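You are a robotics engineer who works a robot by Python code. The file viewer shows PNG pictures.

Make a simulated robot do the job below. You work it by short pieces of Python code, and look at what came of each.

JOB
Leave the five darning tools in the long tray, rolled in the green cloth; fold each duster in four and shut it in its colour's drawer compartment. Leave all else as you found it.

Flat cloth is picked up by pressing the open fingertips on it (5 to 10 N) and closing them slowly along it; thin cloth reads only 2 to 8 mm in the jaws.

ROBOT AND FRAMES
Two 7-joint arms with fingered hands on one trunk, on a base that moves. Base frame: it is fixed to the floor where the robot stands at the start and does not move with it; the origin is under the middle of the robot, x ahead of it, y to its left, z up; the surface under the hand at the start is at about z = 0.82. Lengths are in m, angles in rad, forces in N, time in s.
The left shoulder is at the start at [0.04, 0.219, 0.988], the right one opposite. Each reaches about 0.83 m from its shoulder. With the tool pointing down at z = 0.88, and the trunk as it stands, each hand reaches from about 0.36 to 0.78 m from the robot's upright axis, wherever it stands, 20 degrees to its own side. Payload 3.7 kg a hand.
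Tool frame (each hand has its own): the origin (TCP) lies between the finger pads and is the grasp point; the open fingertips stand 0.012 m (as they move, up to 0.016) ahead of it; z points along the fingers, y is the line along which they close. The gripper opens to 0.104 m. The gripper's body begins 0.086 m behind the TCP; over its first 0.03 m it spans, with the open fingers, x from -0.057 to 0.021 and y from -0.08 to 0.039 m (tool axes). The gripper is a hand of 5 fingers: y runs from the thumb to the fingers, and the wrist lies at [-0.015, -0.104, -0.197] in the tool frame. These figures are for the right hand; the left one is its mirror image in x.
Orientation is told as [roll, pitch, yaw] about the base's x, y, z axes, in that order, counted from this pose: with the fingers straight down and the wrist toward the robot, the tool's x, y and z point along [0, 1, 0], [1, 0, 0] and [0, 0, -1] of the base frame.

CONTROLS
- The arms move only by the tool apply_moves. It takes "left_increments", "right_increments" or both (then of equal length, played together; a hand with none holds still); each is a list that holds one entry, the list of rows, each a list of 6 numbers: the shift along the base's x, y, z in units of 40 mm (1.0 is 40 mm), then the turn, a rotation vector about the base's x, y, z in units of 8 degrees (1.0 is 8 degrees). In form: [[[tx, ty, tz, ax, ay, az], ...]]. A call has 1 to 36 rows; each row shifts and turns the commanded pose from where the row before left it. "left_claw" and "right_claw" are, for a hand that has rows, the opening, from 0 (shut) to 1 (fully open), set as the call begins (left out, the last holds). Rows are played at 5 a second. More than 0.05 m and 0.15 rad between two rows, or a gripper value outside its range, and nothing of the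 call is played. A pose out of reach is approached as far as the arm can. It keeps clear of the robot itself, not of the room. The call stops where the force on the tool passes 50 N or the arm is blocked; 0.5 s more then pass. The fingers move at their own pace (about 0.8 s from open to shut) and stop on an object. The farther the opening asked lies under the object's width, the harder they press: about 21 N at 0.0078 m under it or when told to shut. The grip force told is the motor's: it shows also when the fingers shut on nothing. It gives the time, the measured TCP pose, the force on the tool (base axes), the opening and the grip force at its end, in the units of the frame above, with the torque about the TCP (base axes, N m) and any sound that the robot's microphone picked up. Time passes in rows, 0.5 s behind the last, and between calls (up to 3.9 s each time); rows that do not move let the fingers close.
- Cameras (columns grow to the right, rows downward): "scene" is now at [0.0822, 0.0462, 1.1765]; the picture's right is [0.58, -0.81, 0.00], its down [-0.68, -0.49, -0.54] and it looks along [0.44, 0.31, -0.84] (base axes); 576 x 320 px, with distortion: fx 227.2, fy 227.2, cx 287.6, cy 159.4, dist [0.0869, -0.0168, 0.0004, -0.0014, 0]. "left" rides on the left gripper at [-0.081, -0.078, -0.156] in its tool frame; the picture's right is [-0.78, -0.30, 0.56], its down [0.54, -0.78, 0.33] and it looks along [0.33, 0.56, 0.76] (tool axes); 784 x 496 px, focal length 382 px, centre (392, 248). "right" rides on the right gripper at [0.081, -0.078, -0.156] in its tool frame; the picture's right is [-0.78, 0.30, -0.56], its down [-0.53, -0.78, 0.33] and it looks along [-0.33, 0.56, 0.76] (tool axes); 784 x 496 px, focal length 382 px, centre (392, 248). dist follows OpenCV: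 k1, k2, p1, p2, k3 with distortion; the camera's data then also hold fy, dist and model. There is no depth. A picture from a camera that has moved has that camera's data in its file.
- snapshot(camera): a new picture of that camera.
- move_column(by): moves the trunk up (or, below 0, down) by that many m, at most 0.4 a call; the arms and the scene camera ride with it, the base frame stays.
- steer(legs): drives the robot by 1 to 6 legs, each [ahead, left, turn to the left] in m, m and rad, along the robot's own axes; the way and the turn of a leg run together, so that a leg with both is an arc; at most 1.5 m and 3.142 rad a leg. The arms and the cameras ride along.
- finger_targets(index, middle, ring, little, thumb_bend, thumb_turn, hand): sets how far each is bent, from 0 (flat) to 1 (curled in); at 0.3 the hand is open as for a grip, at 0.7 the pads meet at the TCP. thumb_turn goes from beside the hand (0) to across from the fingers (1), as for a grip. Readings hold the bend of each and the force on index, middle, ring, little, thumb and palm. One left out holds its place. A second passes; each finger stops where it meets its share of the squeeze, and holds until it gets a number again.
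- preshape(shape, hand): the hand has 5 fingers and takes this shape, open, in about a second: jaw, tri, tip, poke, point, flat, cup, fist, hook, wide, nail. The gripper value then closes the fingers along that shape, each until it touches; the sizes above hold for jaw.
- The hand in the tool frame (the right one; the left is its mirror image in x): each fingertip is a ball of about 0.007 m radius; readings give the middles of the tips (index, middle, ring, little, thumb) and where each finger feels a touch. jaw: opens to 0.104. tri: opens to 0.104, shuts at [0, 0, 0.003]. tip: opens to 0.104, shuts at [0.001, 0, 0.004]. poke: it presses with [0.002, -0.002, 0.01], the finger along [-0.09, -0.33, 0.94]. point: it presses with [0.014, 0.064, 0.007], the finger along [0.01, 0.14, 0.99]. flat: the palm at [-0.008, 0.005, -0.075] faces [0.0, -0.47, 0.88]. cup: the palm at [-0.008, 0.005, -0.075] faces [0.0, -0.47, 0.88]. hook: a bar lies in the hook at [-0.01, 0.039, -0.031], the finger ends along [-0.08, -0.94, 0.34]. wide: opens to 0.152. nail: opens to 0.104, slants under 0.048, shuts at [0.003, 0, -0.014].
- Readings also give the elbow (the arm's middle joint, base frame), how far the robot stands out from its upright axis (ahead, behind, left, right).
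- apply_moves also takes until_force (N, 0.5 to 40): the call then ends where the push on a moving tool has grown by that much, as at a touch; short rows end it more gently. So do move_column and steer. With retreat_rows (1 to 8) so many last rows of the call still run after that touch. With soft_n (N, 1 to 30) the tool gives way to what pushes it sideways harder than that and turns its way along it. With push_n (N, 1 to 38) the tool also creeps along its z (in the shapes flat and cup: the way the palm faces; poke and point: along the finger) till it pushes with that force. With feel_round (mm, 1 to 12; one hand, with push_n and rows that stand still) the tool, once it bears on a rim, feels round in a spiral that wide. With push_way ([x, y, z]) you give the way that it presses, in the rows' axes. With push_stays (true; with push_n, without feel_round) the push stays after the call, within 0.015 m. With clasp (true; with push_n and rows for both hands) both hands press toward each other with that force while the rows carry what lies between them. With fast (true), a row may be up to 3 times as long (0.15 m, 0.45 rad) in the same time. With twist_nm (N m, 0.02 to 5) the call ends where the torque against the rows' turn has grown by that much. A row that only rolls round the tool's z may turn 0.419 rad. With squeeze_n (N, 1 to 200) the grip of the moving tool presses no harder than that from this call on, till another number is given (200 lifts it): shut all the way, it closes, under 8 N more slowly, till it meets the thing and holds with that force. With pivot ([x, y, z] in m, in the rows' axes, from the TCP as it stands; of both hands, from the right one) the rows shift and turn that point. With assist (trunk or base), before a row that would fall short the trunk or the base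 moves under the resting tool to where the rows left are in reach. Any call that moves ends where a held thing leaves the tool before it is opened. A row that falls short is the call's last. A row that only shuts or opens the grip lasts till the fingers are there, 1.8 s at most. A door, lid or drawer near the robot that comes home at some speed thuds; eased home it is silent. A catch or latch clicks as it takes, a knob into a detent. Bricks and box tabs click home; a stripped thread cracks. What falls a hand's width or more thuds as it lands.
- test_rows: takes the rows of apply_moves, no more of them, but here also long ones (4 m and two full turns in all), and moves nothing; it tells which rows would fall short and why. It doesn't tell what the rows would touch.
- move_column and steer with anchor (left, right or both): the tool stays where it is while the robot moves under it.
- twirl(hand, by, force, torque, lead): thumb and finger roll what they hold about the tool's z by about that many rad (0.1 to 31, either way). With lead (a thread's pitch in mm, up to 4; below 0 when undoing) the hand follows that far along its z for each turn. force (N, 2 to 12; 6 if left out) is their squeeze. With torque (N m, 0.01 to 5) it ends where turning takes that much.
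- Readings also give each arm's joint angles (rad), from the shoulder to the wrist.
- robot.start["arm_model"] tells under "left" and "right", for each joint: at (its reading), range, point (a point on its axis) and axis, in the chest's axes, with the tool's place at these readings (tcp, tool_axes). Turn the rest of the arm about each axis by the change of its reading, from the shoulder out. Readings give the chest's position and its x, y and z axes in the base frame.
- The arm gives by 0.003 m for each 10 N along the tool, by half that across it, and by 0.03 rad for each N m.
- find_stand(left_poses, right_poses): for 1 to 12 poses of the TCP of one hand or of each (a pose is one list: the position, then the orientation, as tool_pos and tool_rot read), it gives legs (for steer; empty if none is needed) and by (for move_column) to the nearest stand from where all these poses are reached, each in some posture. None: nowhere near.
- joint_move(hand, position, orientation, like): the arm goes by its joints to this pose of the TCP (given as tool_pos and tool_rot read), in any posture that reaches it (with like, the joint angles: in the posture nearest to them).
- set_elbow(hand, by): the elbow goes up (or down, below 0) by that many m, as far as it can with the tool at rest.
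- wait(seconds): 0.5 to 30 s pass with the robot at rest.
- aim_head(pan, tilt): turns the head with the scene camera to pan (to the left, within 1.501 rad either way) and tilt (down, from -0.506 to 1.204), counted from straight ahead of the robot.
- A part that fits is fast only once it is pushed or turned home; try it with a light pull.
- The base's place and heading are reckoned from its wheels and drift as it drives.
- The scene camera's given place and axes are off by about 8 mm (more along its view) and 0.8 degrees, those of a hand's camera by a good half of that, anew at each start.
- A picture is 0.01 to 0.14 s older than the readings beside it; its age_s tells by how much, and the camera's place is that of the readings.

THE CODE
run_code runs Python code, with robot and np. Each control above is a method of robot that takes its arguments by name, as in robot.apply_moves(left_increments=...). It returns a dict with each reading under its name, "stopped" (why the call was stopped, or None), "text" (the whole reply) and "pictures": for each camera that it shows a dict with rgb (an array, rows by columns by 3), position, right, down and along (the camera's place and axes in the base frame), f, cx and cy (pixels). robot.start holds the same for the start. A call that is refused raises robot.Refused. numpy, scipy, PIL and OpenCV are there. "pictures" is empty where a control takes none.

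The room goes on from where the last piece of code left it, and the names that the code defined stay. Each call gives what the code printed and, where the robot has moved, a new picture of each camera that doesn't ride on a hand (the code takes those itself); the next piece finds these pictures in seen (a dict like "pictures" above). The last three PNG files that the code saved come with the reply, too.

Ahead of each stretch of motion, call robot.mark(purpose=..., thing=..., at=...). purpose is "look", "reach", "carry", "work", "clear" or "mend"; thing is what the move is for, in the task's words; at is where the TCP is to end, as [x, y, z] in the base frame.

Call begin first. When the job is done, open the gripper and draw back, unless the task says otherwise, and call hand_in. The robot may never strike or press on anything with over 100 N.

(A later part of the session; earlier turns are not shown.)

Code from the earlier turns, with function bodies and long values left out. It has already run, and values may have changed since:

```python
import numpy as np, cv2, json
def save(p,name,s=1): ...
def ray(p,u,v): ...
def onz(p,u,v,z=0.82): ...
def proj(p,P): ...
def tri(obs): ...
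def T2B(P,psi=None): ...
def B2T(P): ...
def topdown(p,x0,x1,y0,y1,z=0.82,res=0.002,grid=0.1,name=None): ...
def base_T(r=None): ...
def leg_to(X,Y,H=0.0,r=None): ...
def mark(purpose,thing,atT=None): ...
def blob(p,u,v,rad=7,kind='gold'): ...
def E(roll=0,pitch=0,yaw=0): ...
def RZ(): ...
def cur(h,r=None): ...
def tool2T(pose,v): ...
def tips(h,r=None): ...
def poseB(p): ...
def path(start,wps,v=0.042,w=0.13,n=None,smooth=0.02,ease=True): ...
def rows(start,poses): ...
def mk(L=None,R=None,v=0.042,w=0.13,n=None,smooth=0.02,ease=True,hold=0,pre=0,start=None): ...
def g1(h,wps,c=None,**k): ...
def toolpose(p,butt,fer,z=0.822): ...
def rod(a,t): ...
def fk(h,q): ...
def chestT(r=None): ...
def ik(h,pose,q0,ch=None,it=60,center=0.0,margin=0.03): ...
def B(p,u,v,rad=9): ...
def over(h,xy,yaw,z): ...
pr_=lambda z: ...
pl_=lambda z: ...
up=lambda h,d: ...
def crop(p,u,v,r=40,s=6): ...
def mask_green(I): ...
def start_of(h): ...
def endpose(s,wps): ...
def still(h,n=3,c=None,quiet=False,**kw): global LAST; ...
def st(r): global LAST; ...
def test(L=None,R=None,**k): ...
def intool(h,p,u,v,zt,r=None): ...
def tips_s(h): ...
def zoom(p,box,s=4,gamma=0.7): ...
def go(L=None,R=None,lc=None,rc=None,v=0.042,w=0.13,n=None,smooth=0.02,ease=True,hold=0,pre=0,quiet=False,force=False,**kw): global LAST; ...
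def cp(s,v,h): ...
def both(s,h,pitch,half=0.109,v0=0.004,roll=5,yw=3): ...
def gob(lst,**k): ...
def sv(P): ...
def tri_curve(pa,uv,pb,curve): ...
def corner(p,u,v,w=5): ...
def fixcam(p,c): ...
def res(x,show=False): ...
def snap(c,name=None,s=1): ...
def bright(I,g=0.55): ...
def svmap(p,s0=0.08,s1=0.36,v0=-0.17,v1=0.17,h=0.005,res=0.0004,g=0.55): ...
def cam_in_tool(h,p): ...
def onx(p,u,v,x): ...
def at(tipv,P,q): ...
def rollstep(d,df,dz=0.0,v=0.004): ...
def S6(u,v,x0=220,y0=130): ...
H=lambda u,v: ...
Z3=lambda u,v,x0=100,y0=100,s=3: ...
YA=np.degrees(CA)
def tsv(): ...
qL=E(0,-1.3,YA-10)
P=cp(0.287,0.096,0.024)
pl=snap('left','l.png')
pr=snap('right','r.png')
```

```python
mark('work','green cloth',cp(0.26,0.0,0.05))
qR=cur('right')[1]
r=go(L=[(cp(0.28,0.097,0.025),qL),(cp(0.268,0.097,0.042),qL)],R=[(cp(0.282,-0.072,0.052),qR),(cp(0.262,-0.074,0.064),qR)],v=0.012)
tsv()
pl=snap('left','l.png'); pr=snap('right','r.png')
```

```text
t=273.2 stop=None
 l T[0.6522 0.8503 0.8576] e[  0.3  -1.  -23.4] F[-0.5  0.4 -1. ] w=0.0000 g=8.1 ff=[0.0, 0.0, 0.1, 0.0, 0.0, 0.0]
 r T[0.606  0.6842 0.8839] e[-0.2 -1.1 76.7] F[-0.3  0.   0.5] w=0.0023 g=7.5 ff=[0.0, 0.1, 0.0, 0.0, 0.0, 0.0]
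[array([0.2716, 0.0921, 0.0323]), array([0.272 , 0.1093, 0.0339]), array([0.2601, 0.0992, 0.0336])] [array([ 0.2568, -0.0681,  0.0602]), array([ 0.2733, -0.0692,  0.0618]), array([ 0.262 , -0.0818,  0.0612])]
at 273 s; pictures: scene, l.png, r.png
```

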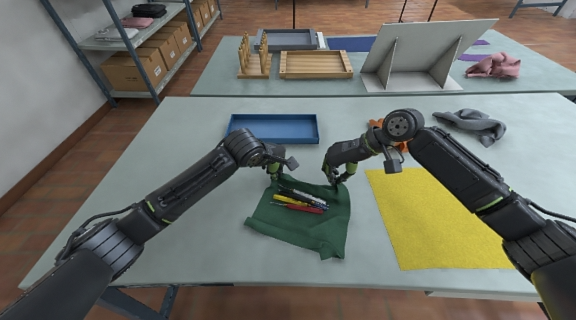

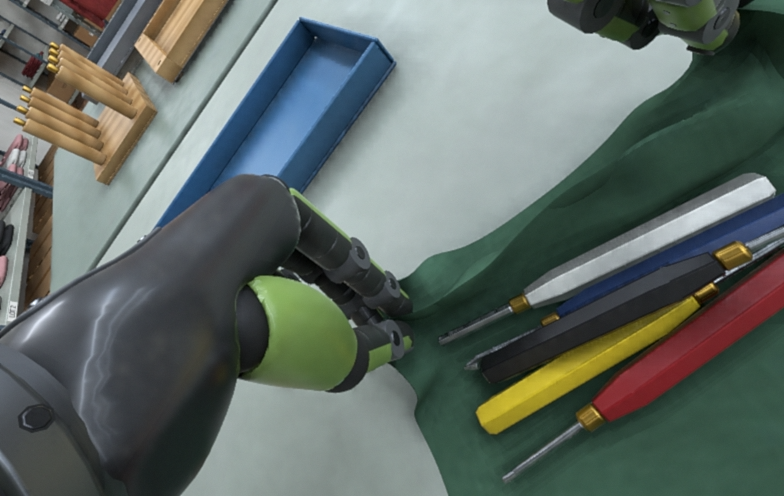

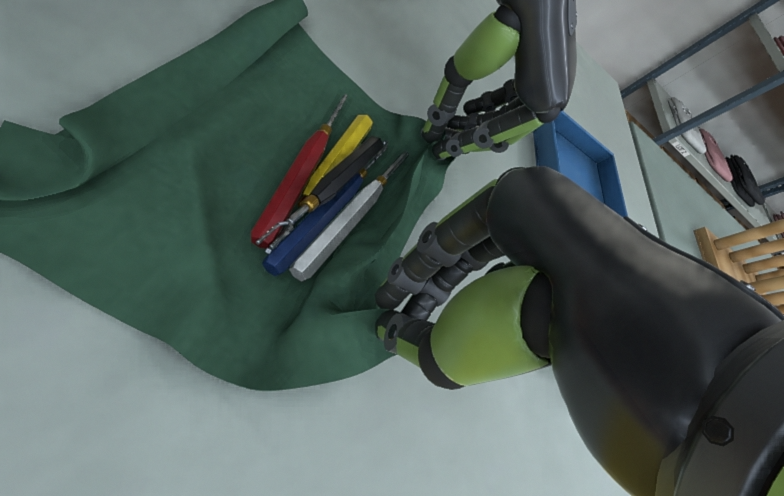

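```python
def T3(a,b): 
    P,e=tri([(pl,*a),(pr,*b)]); return np.round(sv(B2T(P)),4),np.round(e[0],4)
for n,a,b in (('white tip',(441,340),(403,156)),('white end',(768,186),(298,276)),('white ferrule',(520,304),(383,180)),('red tip',(505,478),(346,96)),('red ferrule',(590,417),(326,128)),('yellow end',(486,420),(366,120)),('black ferrule',(733,254),(311,202))):
    print(n,T3(a,b))
zoom(pl,(360,20,784,400),2,0.5).save('a.png'); zoom(pr,(160,60,500,400),3,0.5).save('b.png')
```

```text
white tip (array([0.2553, 0.0908, 0.0038]), np.float64(0.0005))
white end (array([ 0.2212, -0.0566,  0.0042]), np.float64(0.0015))
white ferrule (array([0.2435, 0.0459, 0.0102]), np.float64(0.0016))
red tip (array([0.1884, 0.0968, 0.0093]), np.float64(0.0004))
red ferrule (array([0.1891, 0.0527, 0.0108]), np.float64(0.0002))
yellow end (array([0.2112, 0.0913, 0.0077]), np.float64(0.0008))
black ferrule (array([ 0.2039, -0.0216,  0.0269]), np.float64(0.0005))
at 273 s; pictures: a.png, b.png
```

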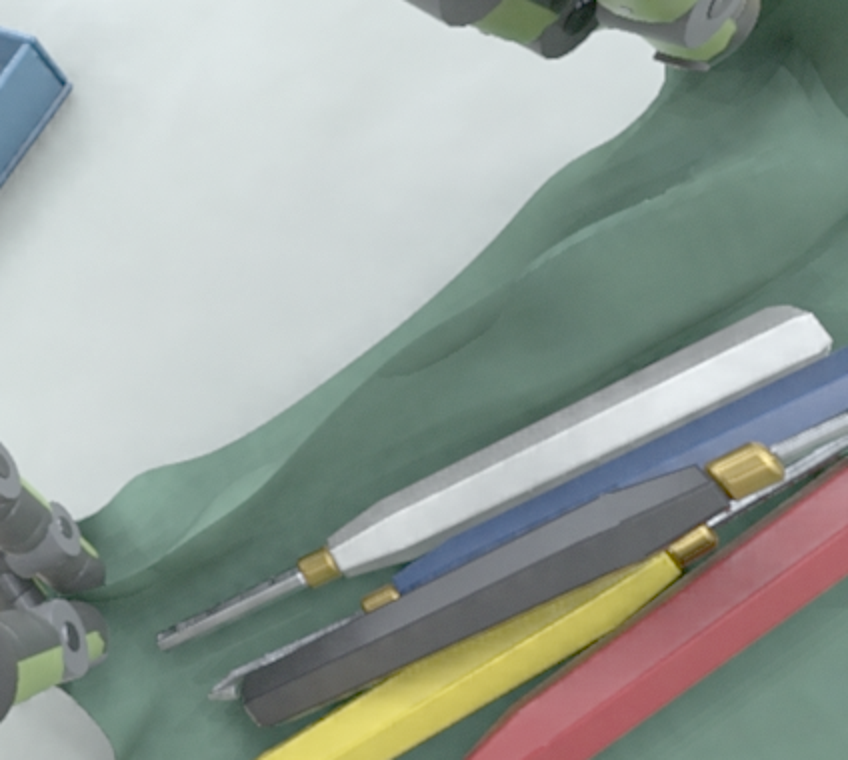

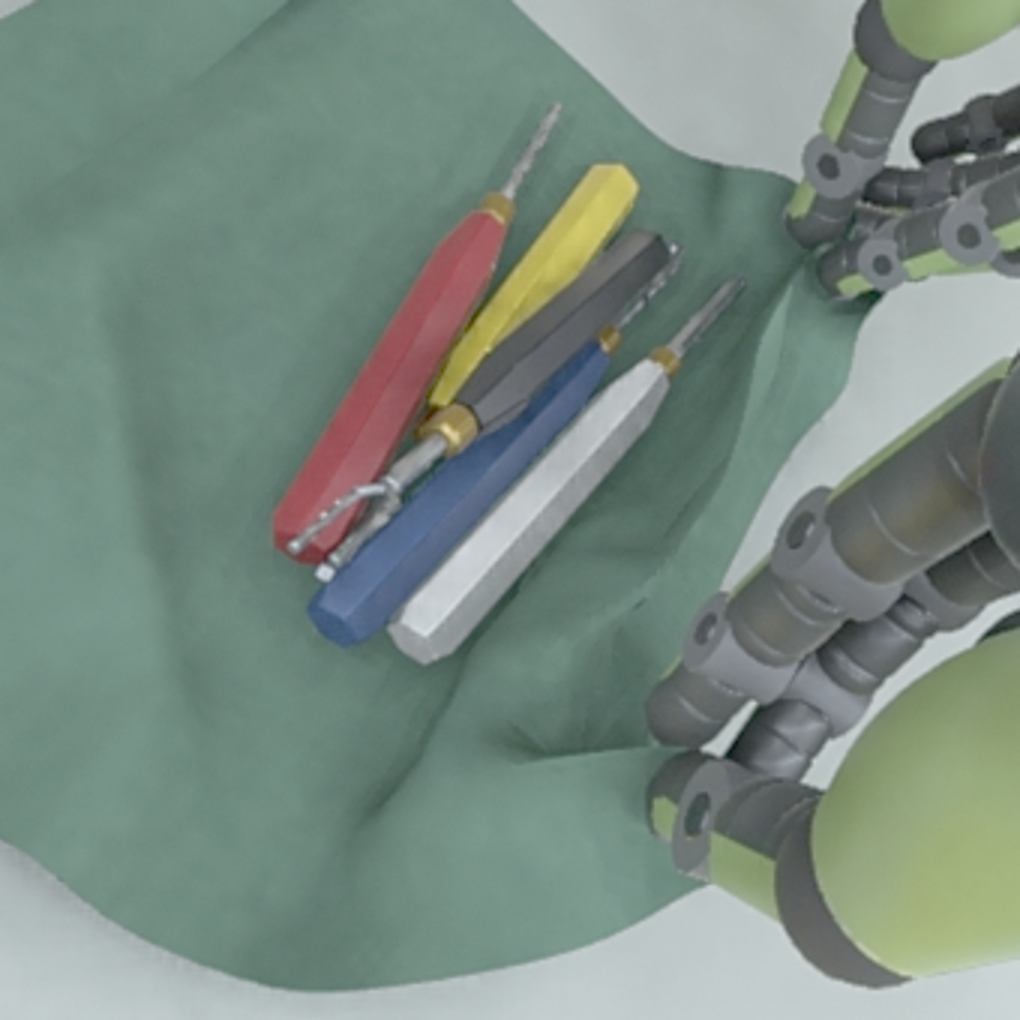

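```python
r=go(L=[(cp(0.25,0.099,0.05),qL),(cp(0.226,0.101,0.044),qL)],R=[(cp(0.228,-0.077,0.07),qR),(cp(0.192,-0.08,0.054),qR)],v=0.012)
tsv()
pl=snap('left','l.png'); pr=snap('right','r.png')
```

```text
t=275.5 stop=None
 l T[0.6114 0.8624 0.8594] e[  0.2  -1.1 -23.4] F[-0.9  0.1  0.2] w=0.0000 g=7.8 ff=[0.0, 0.1, 0.1, 0.2, 0.0, 0.0]
 r T[0.5379 0.6946 0.8736] e[-0.2 -1.4 76.7] F[-0.2  1.  -0.1] w=0.0024 g=8.1 ff=[0.0, 0.0, 0.0, 0.0, 0.0, 0.0]
[array([0.2291, 0.0944, 0.0342]), array([0.2295, 0.1116, 0.0357]), array([0.2176, 0.1015, 0.0353])] [array([ 0.1881, -0.0739,  0.0499]), array([ 0.2046, -0.075 ,  0.0515]), array([ 0.1941, -0.0865,  0.0516])]
at 276 s; pictures: scene, l.png, r.png
```

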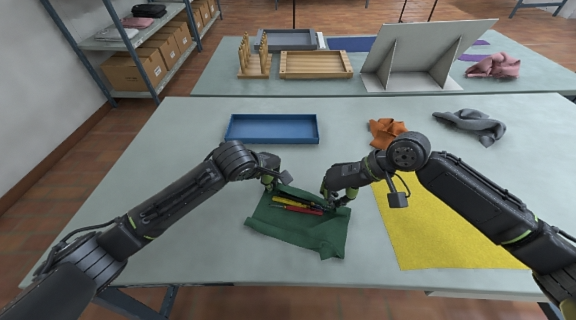

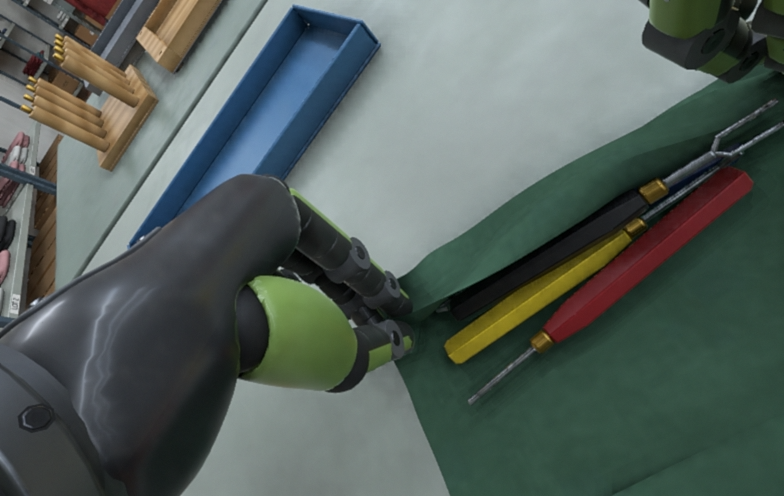

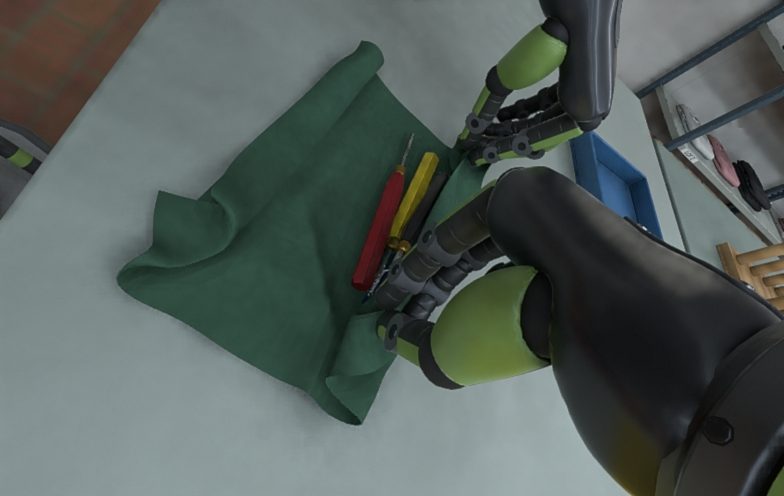

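```python
r=go(L=[(cp(0.205,0.102,0.042),qL),(cp(0.185,0.103,0.036),qL)],R=[(cp(0.172,-0.081,0.05),qR),(cp(0.155,-0.081,0.04),qR)],v=0.01)
tsv()
pl=snap('left','l.png'); pr=snap('right','r.png')
```

```text
t=277.4 stop=None
 l T[0.5733 0.8751 0.8521] e[  0.2  -1.1 -23.4] F[ 0.1 -0.1  0.3] w=0.0000 g=7.6 ff=[0.0, 0.1, 0.1, 0.0, 0.0, 0.0]
 r T[0.4995 0.7024 0.8599] e[-0.2 -1.4 76.7] F[-0.1  0.9  0.9] w=0.0018 g=8.2 ff=[0.0, 0.0, 0.0, 0.0, 0.0, 0.0]
[array([0.1891, 0.098 , 0.0269]), array([0.1895, 0.1151, 0.0284]), array([0.1776, 0.1051, 0.028 ])] [array([ 0.1483, -0.0767,  0.037 ]), array([ 0.1655, -0.0763,  0.0378]), array([ 0.1545, -0.0855,  0.0387])]
at 277 s; pictures: scene, l.png, r.png
```

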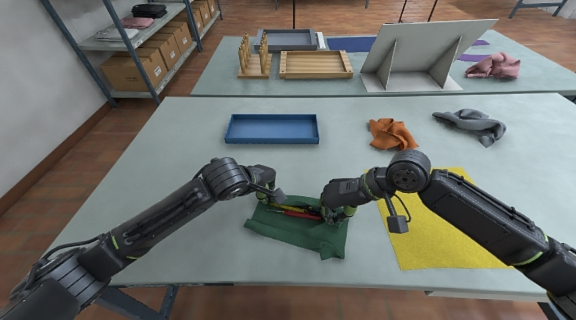

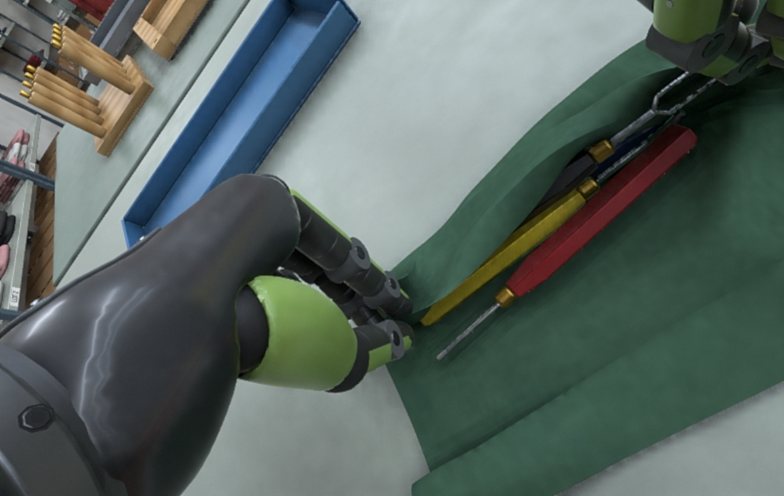

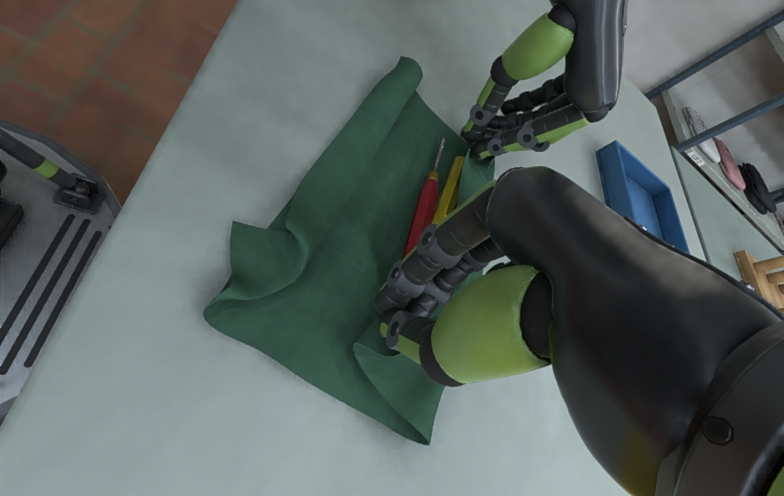

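```python
zoom(pl,(370,0,784,380),3,0.5).save('a.png'); zoom(pr,(320,100,540,460),3,0.5).save('b.png')
svmap(pl,0.06,0.30,-0.15,0.17,h=0.015).save('c.png')
for n,a,b in (('red tip',(439,359),(443,140)),('red ferrule',(506,297),(433,176))):
    print(n,T3(a,b))
```

```text
red tip (array([0.1628, 0.0995, 0.0086]), np.float64(0.0006))
red ferrule (array([0.1649, 0.0546, 0.0098]), np.float64(0.0))
at 277 s; pictures: a.png, b.png, c.png
```

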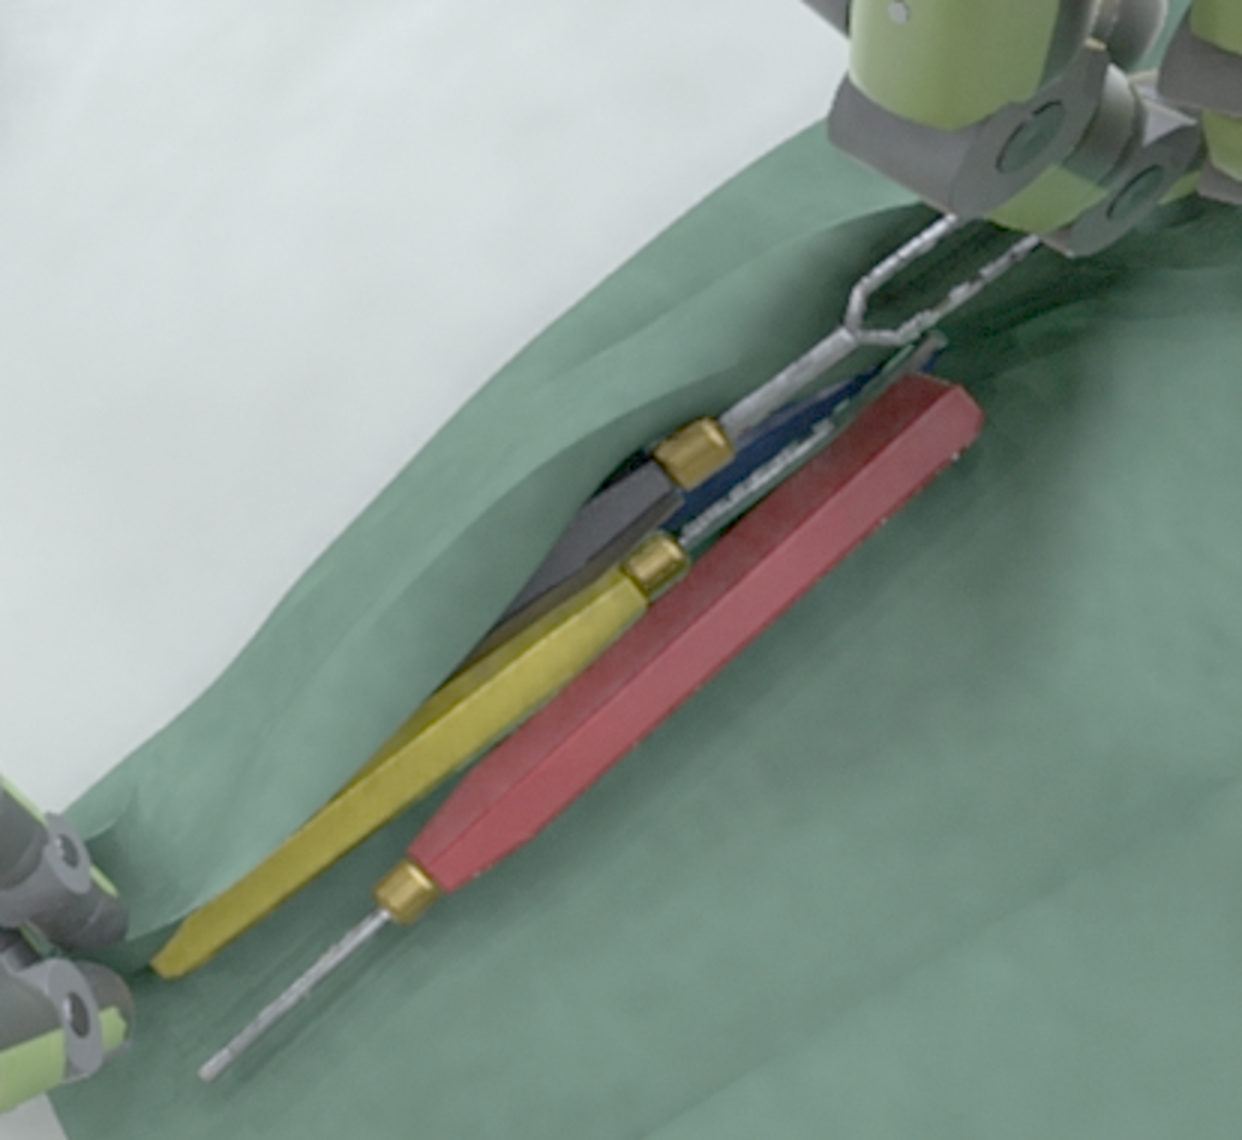

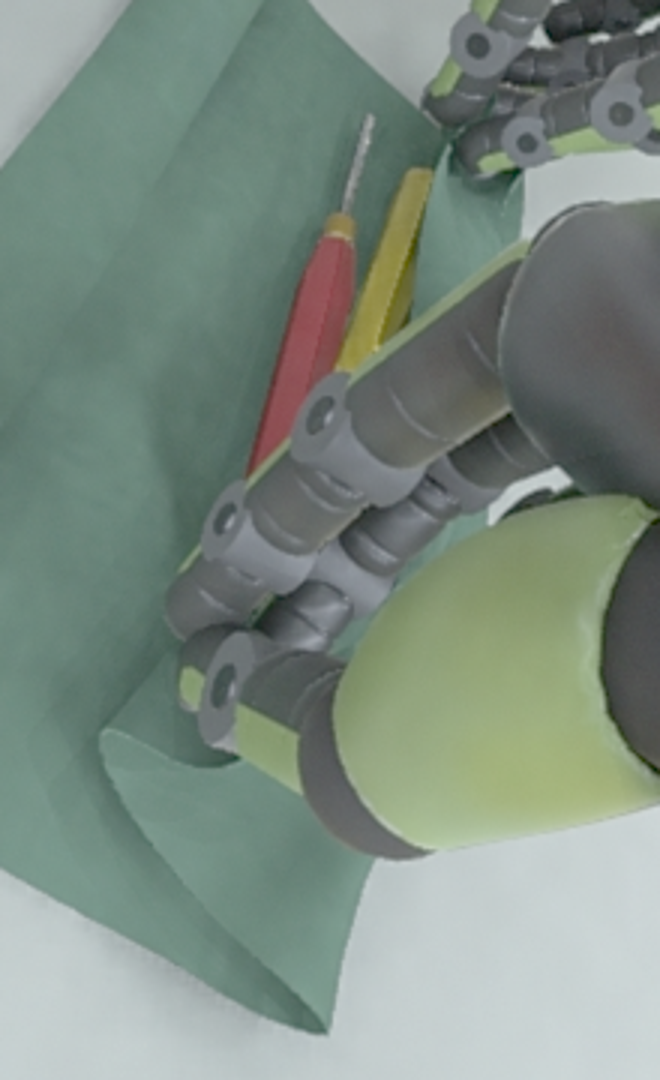

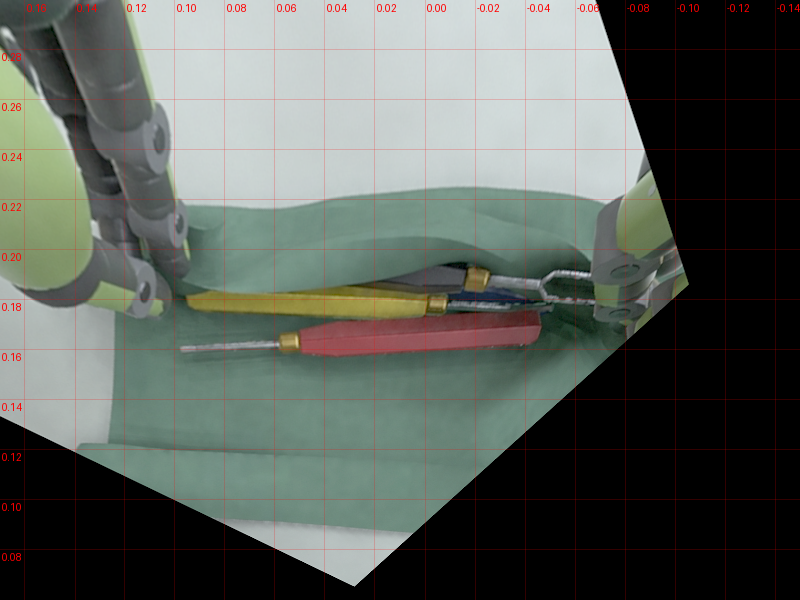

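```python
r=go(L=[(cp(0.192,0.106,0.05),qL),(cp(0.19,0.109,0.066),qL)],R=[(cp(0.172,-0.084,0.056),qR),(cp(0.178,-0.087,0.072),qR)],v=0.01)
tsv()
pl=snap('left','l.png'); pr=snap('right','r.png')
```

```text
t=279.2 stop=None
 l T[0.5801 0.8802 0.8821] e[  0.2  -1.1 -23.4] F[ 0.2 -0.5 -0.5] w=0.0000 g=7.7 ff=[0.0, 0.0, 0.1, 0.1, 0.1, 0.0]
 r T[0.5227 0.6917 0.8913] e[-0.2 -1.2 76.7] F[0.2 0.5 0.4] w=0.0018 g=7.8 ff=[0.0, 0.0, 0.1, 0.1, 0.1, 0.0]
[array([0.1944, 0.1045, 0.0569]), array([0.1949, 0.1217, 0.0584]), array([0.183 , 0.1116, 0.058 ])] [array([ 0.1733, -0.0818,  0.0684]), array([ 0.1905, -0.0814,  0.0692]), array([ 0.1795, -0.0906,  0.0701])]
at 279 s; pictures: scene, l.png, r.png
```

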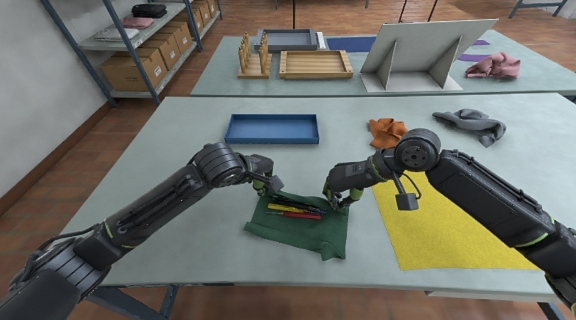

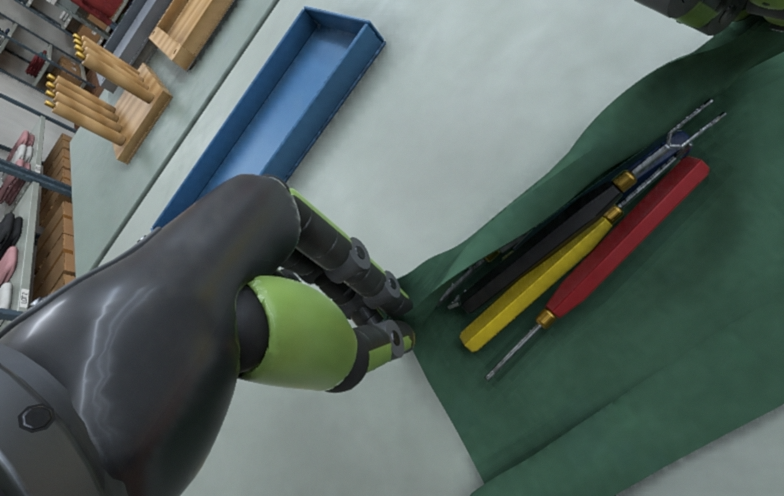

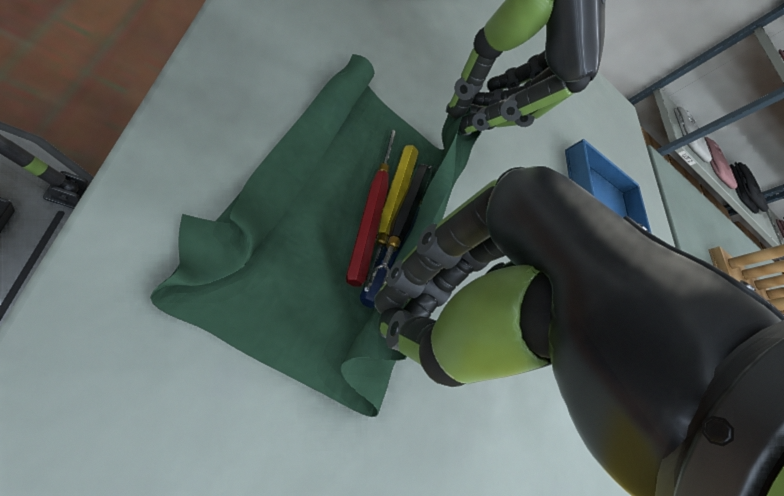

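```python
r=go(L=[(cp(0.168,0.109,0.064),qL),(cp(0.15,0.109,0.054),qL),(cp(0.14,0.108,0.036),qL)],R=[(cp(0.158,-0.087,0.068),qR),(cp(0.142,-0.087,0.056),qR),(cp(0.133,-0.087,0.038),qR)],v=0.012)
tsv()
pl=snap('left','l.png'); pr=snap('right','r.png')
```

```text
t=281.3 stop=None
 l T[0.5313 0.8881 0.8515] e[  0.2  -1.1 -23.4] F[-0.2 -0.7  0.2] w=0.0000 g=8.1 ff=[0.0, 0.0, 0.1, 0.0, 0.1, 0.0]
 r T[0.478  0.7028 0.8568] e[-0.2 -1.2 76.7] F[ 0.7  0.1 -0.3] w=0.0013 g=7.5 ff=[0.0, 0.0, 0.0, 0.1, 0.0, 0.0]
[array([0.1452, 0.1008, 0.0263]), array([0.1456, 0.118 , 0.0278]), array([0.1337, 0.1079, 0.0274])] [array([ 0.1276, -0.0833,  0.0339]), array([ 0.1445, -0.081 ,  0.0347]), array([ 0.1335, -0.0902,  0.0356])]
at 282 s; pictures: scene, l.png, r.png
```

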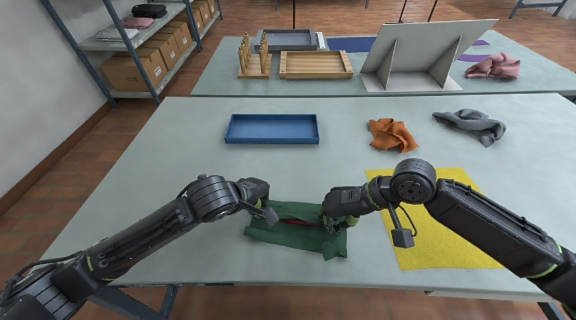

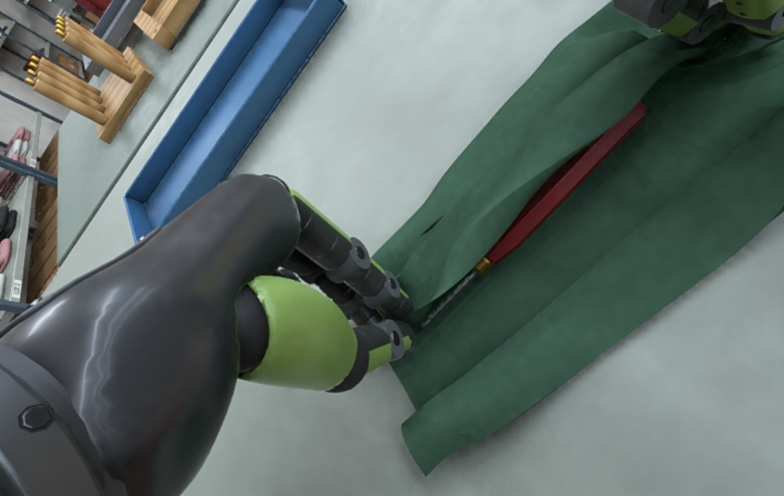

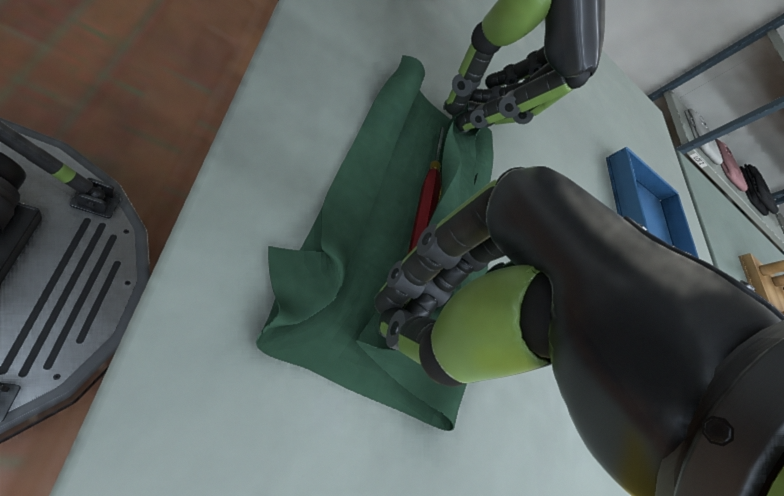

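```python
zoom(pl,(360,0,784,420),3,0.5).save('a.png'); zoom(pr,(240,40,520,450),3,0.5).save('b.png')
svmap(pl,0.03,0.25,-0.15,0.17,h=0.012).save('c.png')
for n,a,b in (('red ferrule',(484,267),(436,166)),('blk peek',(432,227),(474,177)),('near-left corner',(427,476),(403,56))):
    print(n,T3(a,b))
```

```text
red ferrule (array([0.1421, 0.0578, 0.0071]), np.float64(0.0012))
blk peek (array([0.1735, 0.0648, 0.0179]), np.float64(0.0002))
near-left corner (array([0.0782, 0.135 , 0.0119]), np.float64(0.0007))
at 282 s; pictures: a.png, b.png, c.png
```

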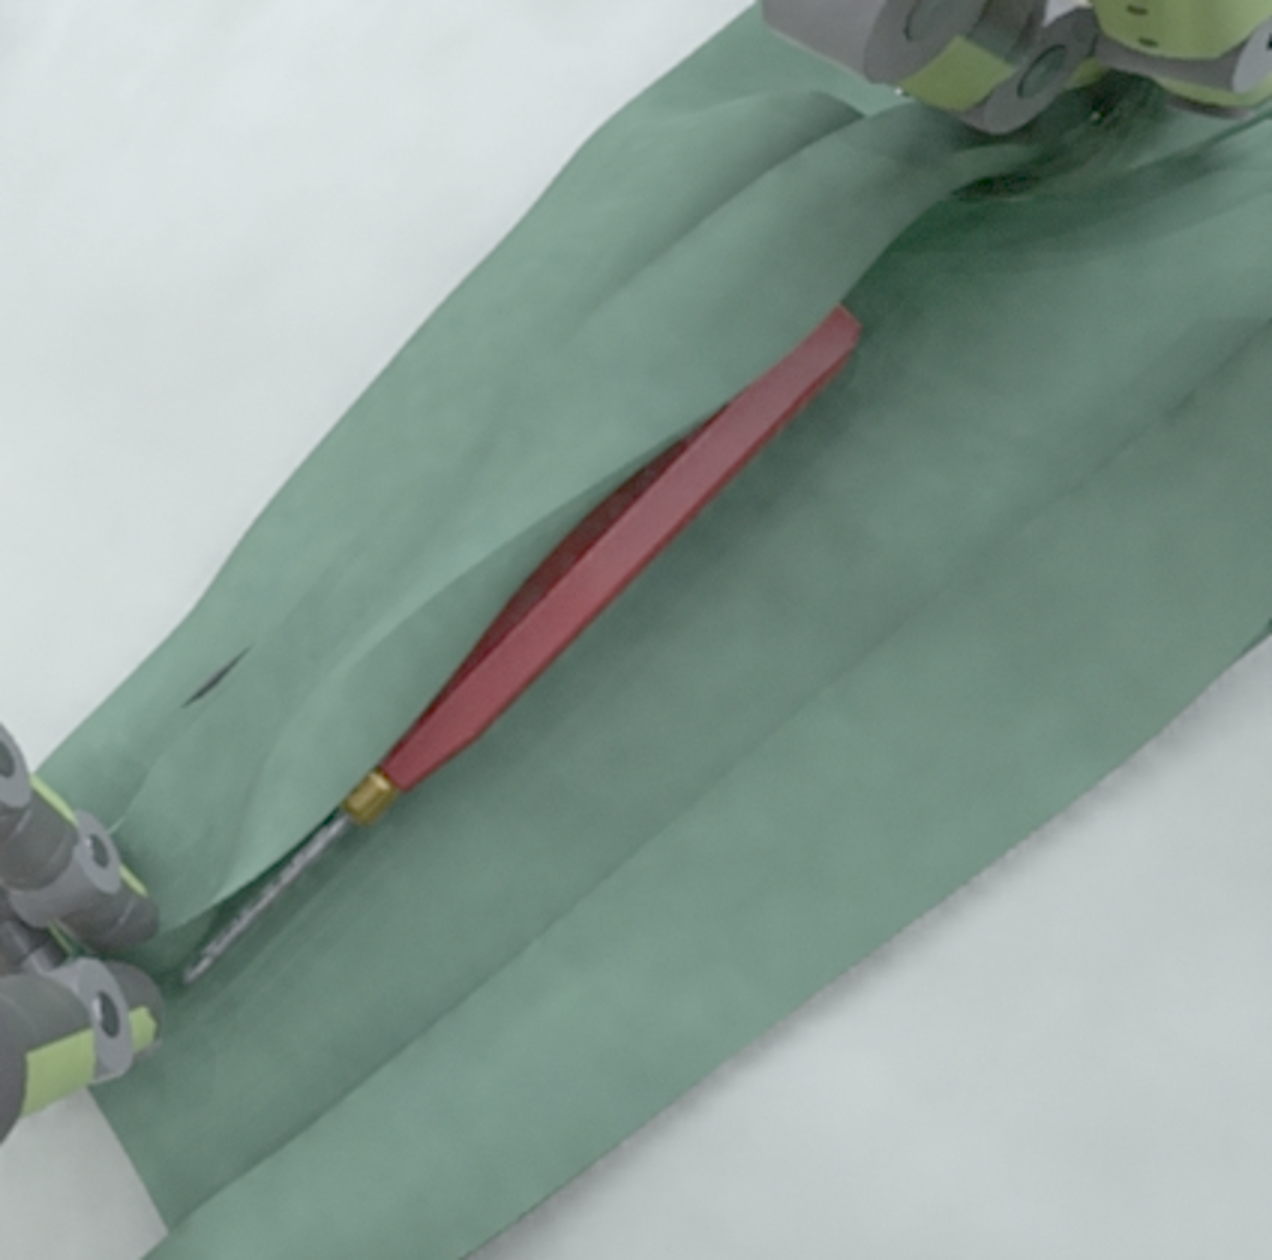

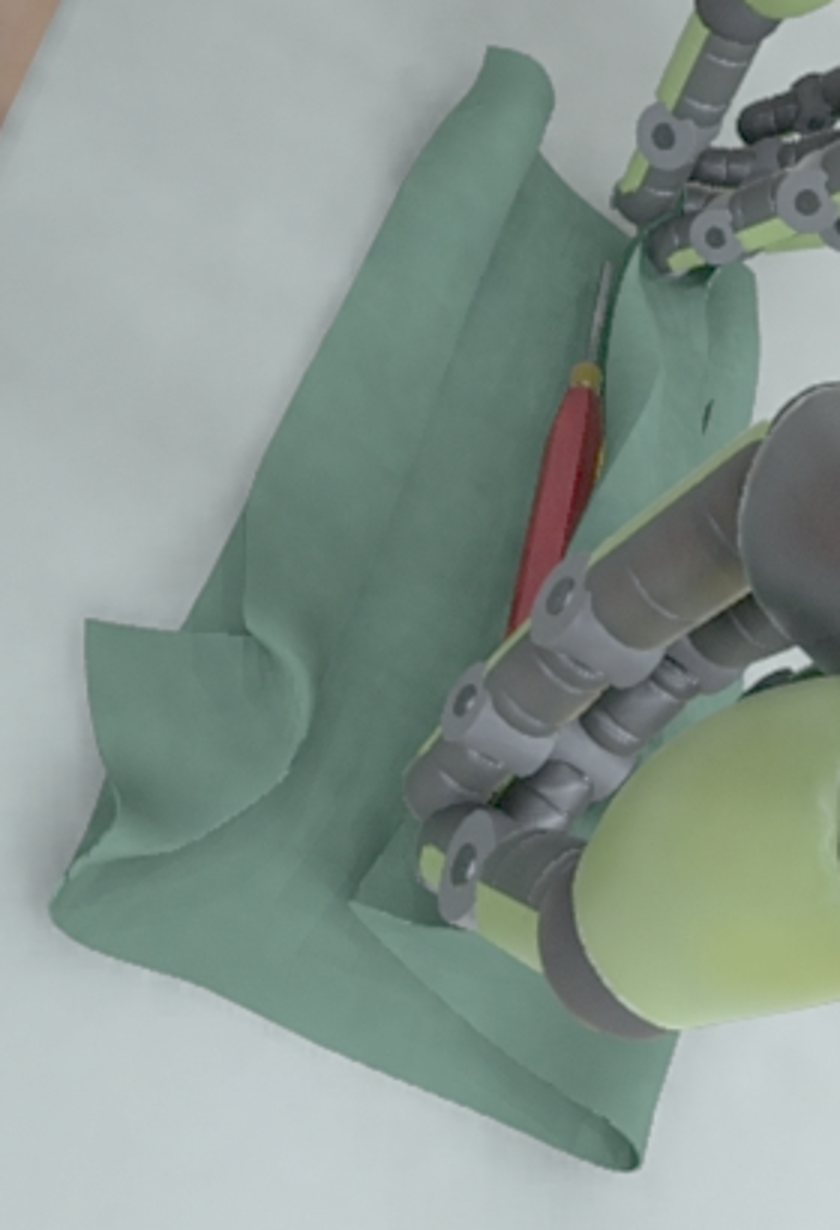

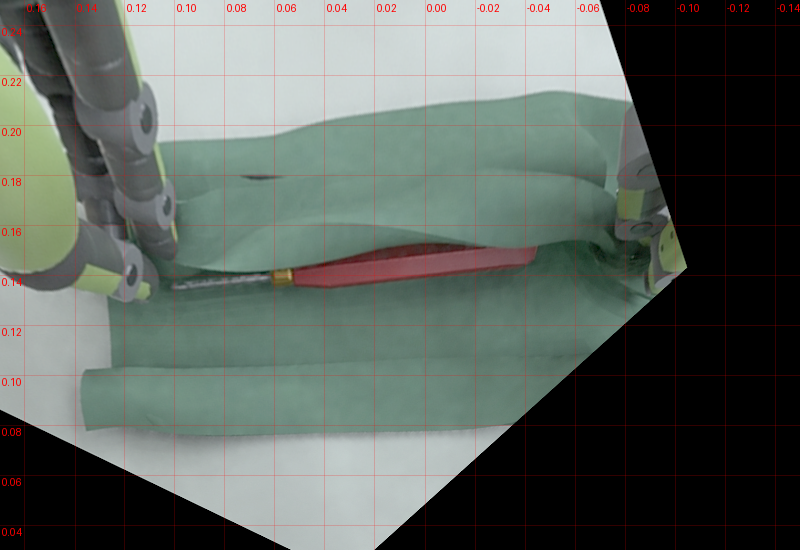

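```python
r=go(L=[(cp(0.133,0.108,0.024),qL)],R=[(cp(0.127,-0.088,0.031),qR)],v=0.008,quiet=True)
mark('clear','green cloth',cp(0.11,0.0,0.07))
r=go(L=[(cp(0.123,0.111,0.023),qL)],R=[(cp(0.125,-0.098,0.031),qR)],lc=0.2,rc=0.2,n=3,hold=1,quiet=True)
r=go(L=[(cp(0.117,0.114,0.04),qL),(cp(0.105,0.125,0.075),qL)],R=[(cp(0.12,-0.101,0.048),qR),(cp(0.112,-0.11,0.08),qR)],v=0.02)
pl=snap('left','l.png'); pr=snap('right','r.png')
```

```text
t=285.6 stop=None
 l T[0.4993 0.9147 0.8893] e[  0.2  -1.1 -23.5] F[ 0.4 -0.8  0.3] w=0.0205 g=0.0 ff=[0.0, 0.0, 0.0, 0.0, 0.1, 0.1]
 r T[0.4522 0.6848 0.9001] e[-0.1 -1.1 76.5] F[-0.2  0.4 -0.3] w=0.0199 g=0.0 ff=[0.0, 0.0, 0.0, 0.1, 0.0, 0.0]
at 286 s; pictures: scene, l.png, r.png
```

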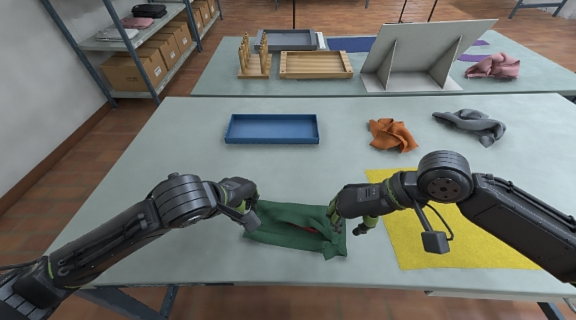

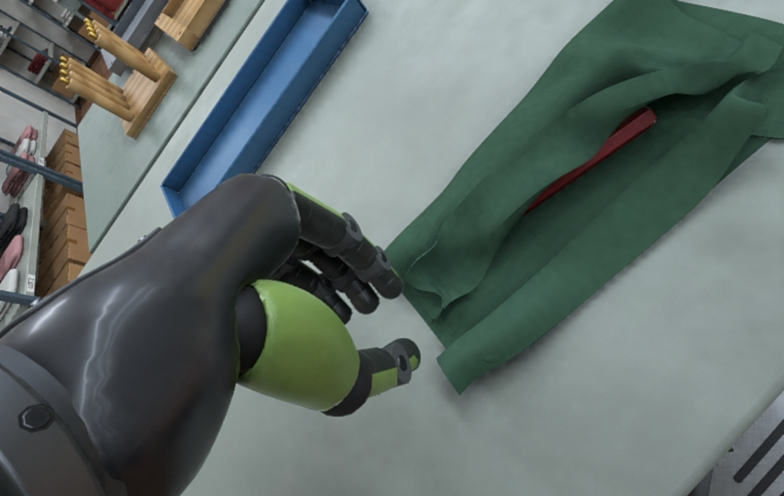

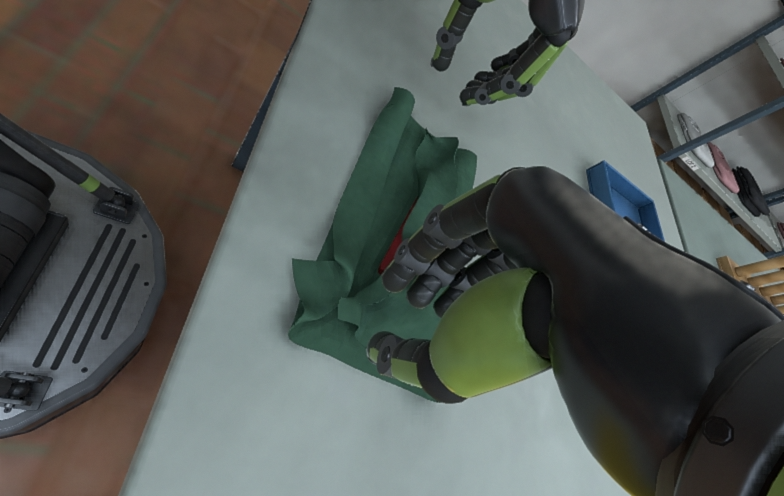

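```python
zoom(pl,(380,0,784,410),3,0.5).save('a.png'); zoom(pr,(270,70,500,420),4,0.5).save('b.png')
svmap(pl,0.02,0.25,-0.15,0.17,h=0.012).save('c.png')
print(T3((461,394),(395,87)))
```

```text
(array([0.0714, 0.1318, 0.0152]), np.float64(0.0005))
at 286 s; pictures: a.png, b.png, c.png
```

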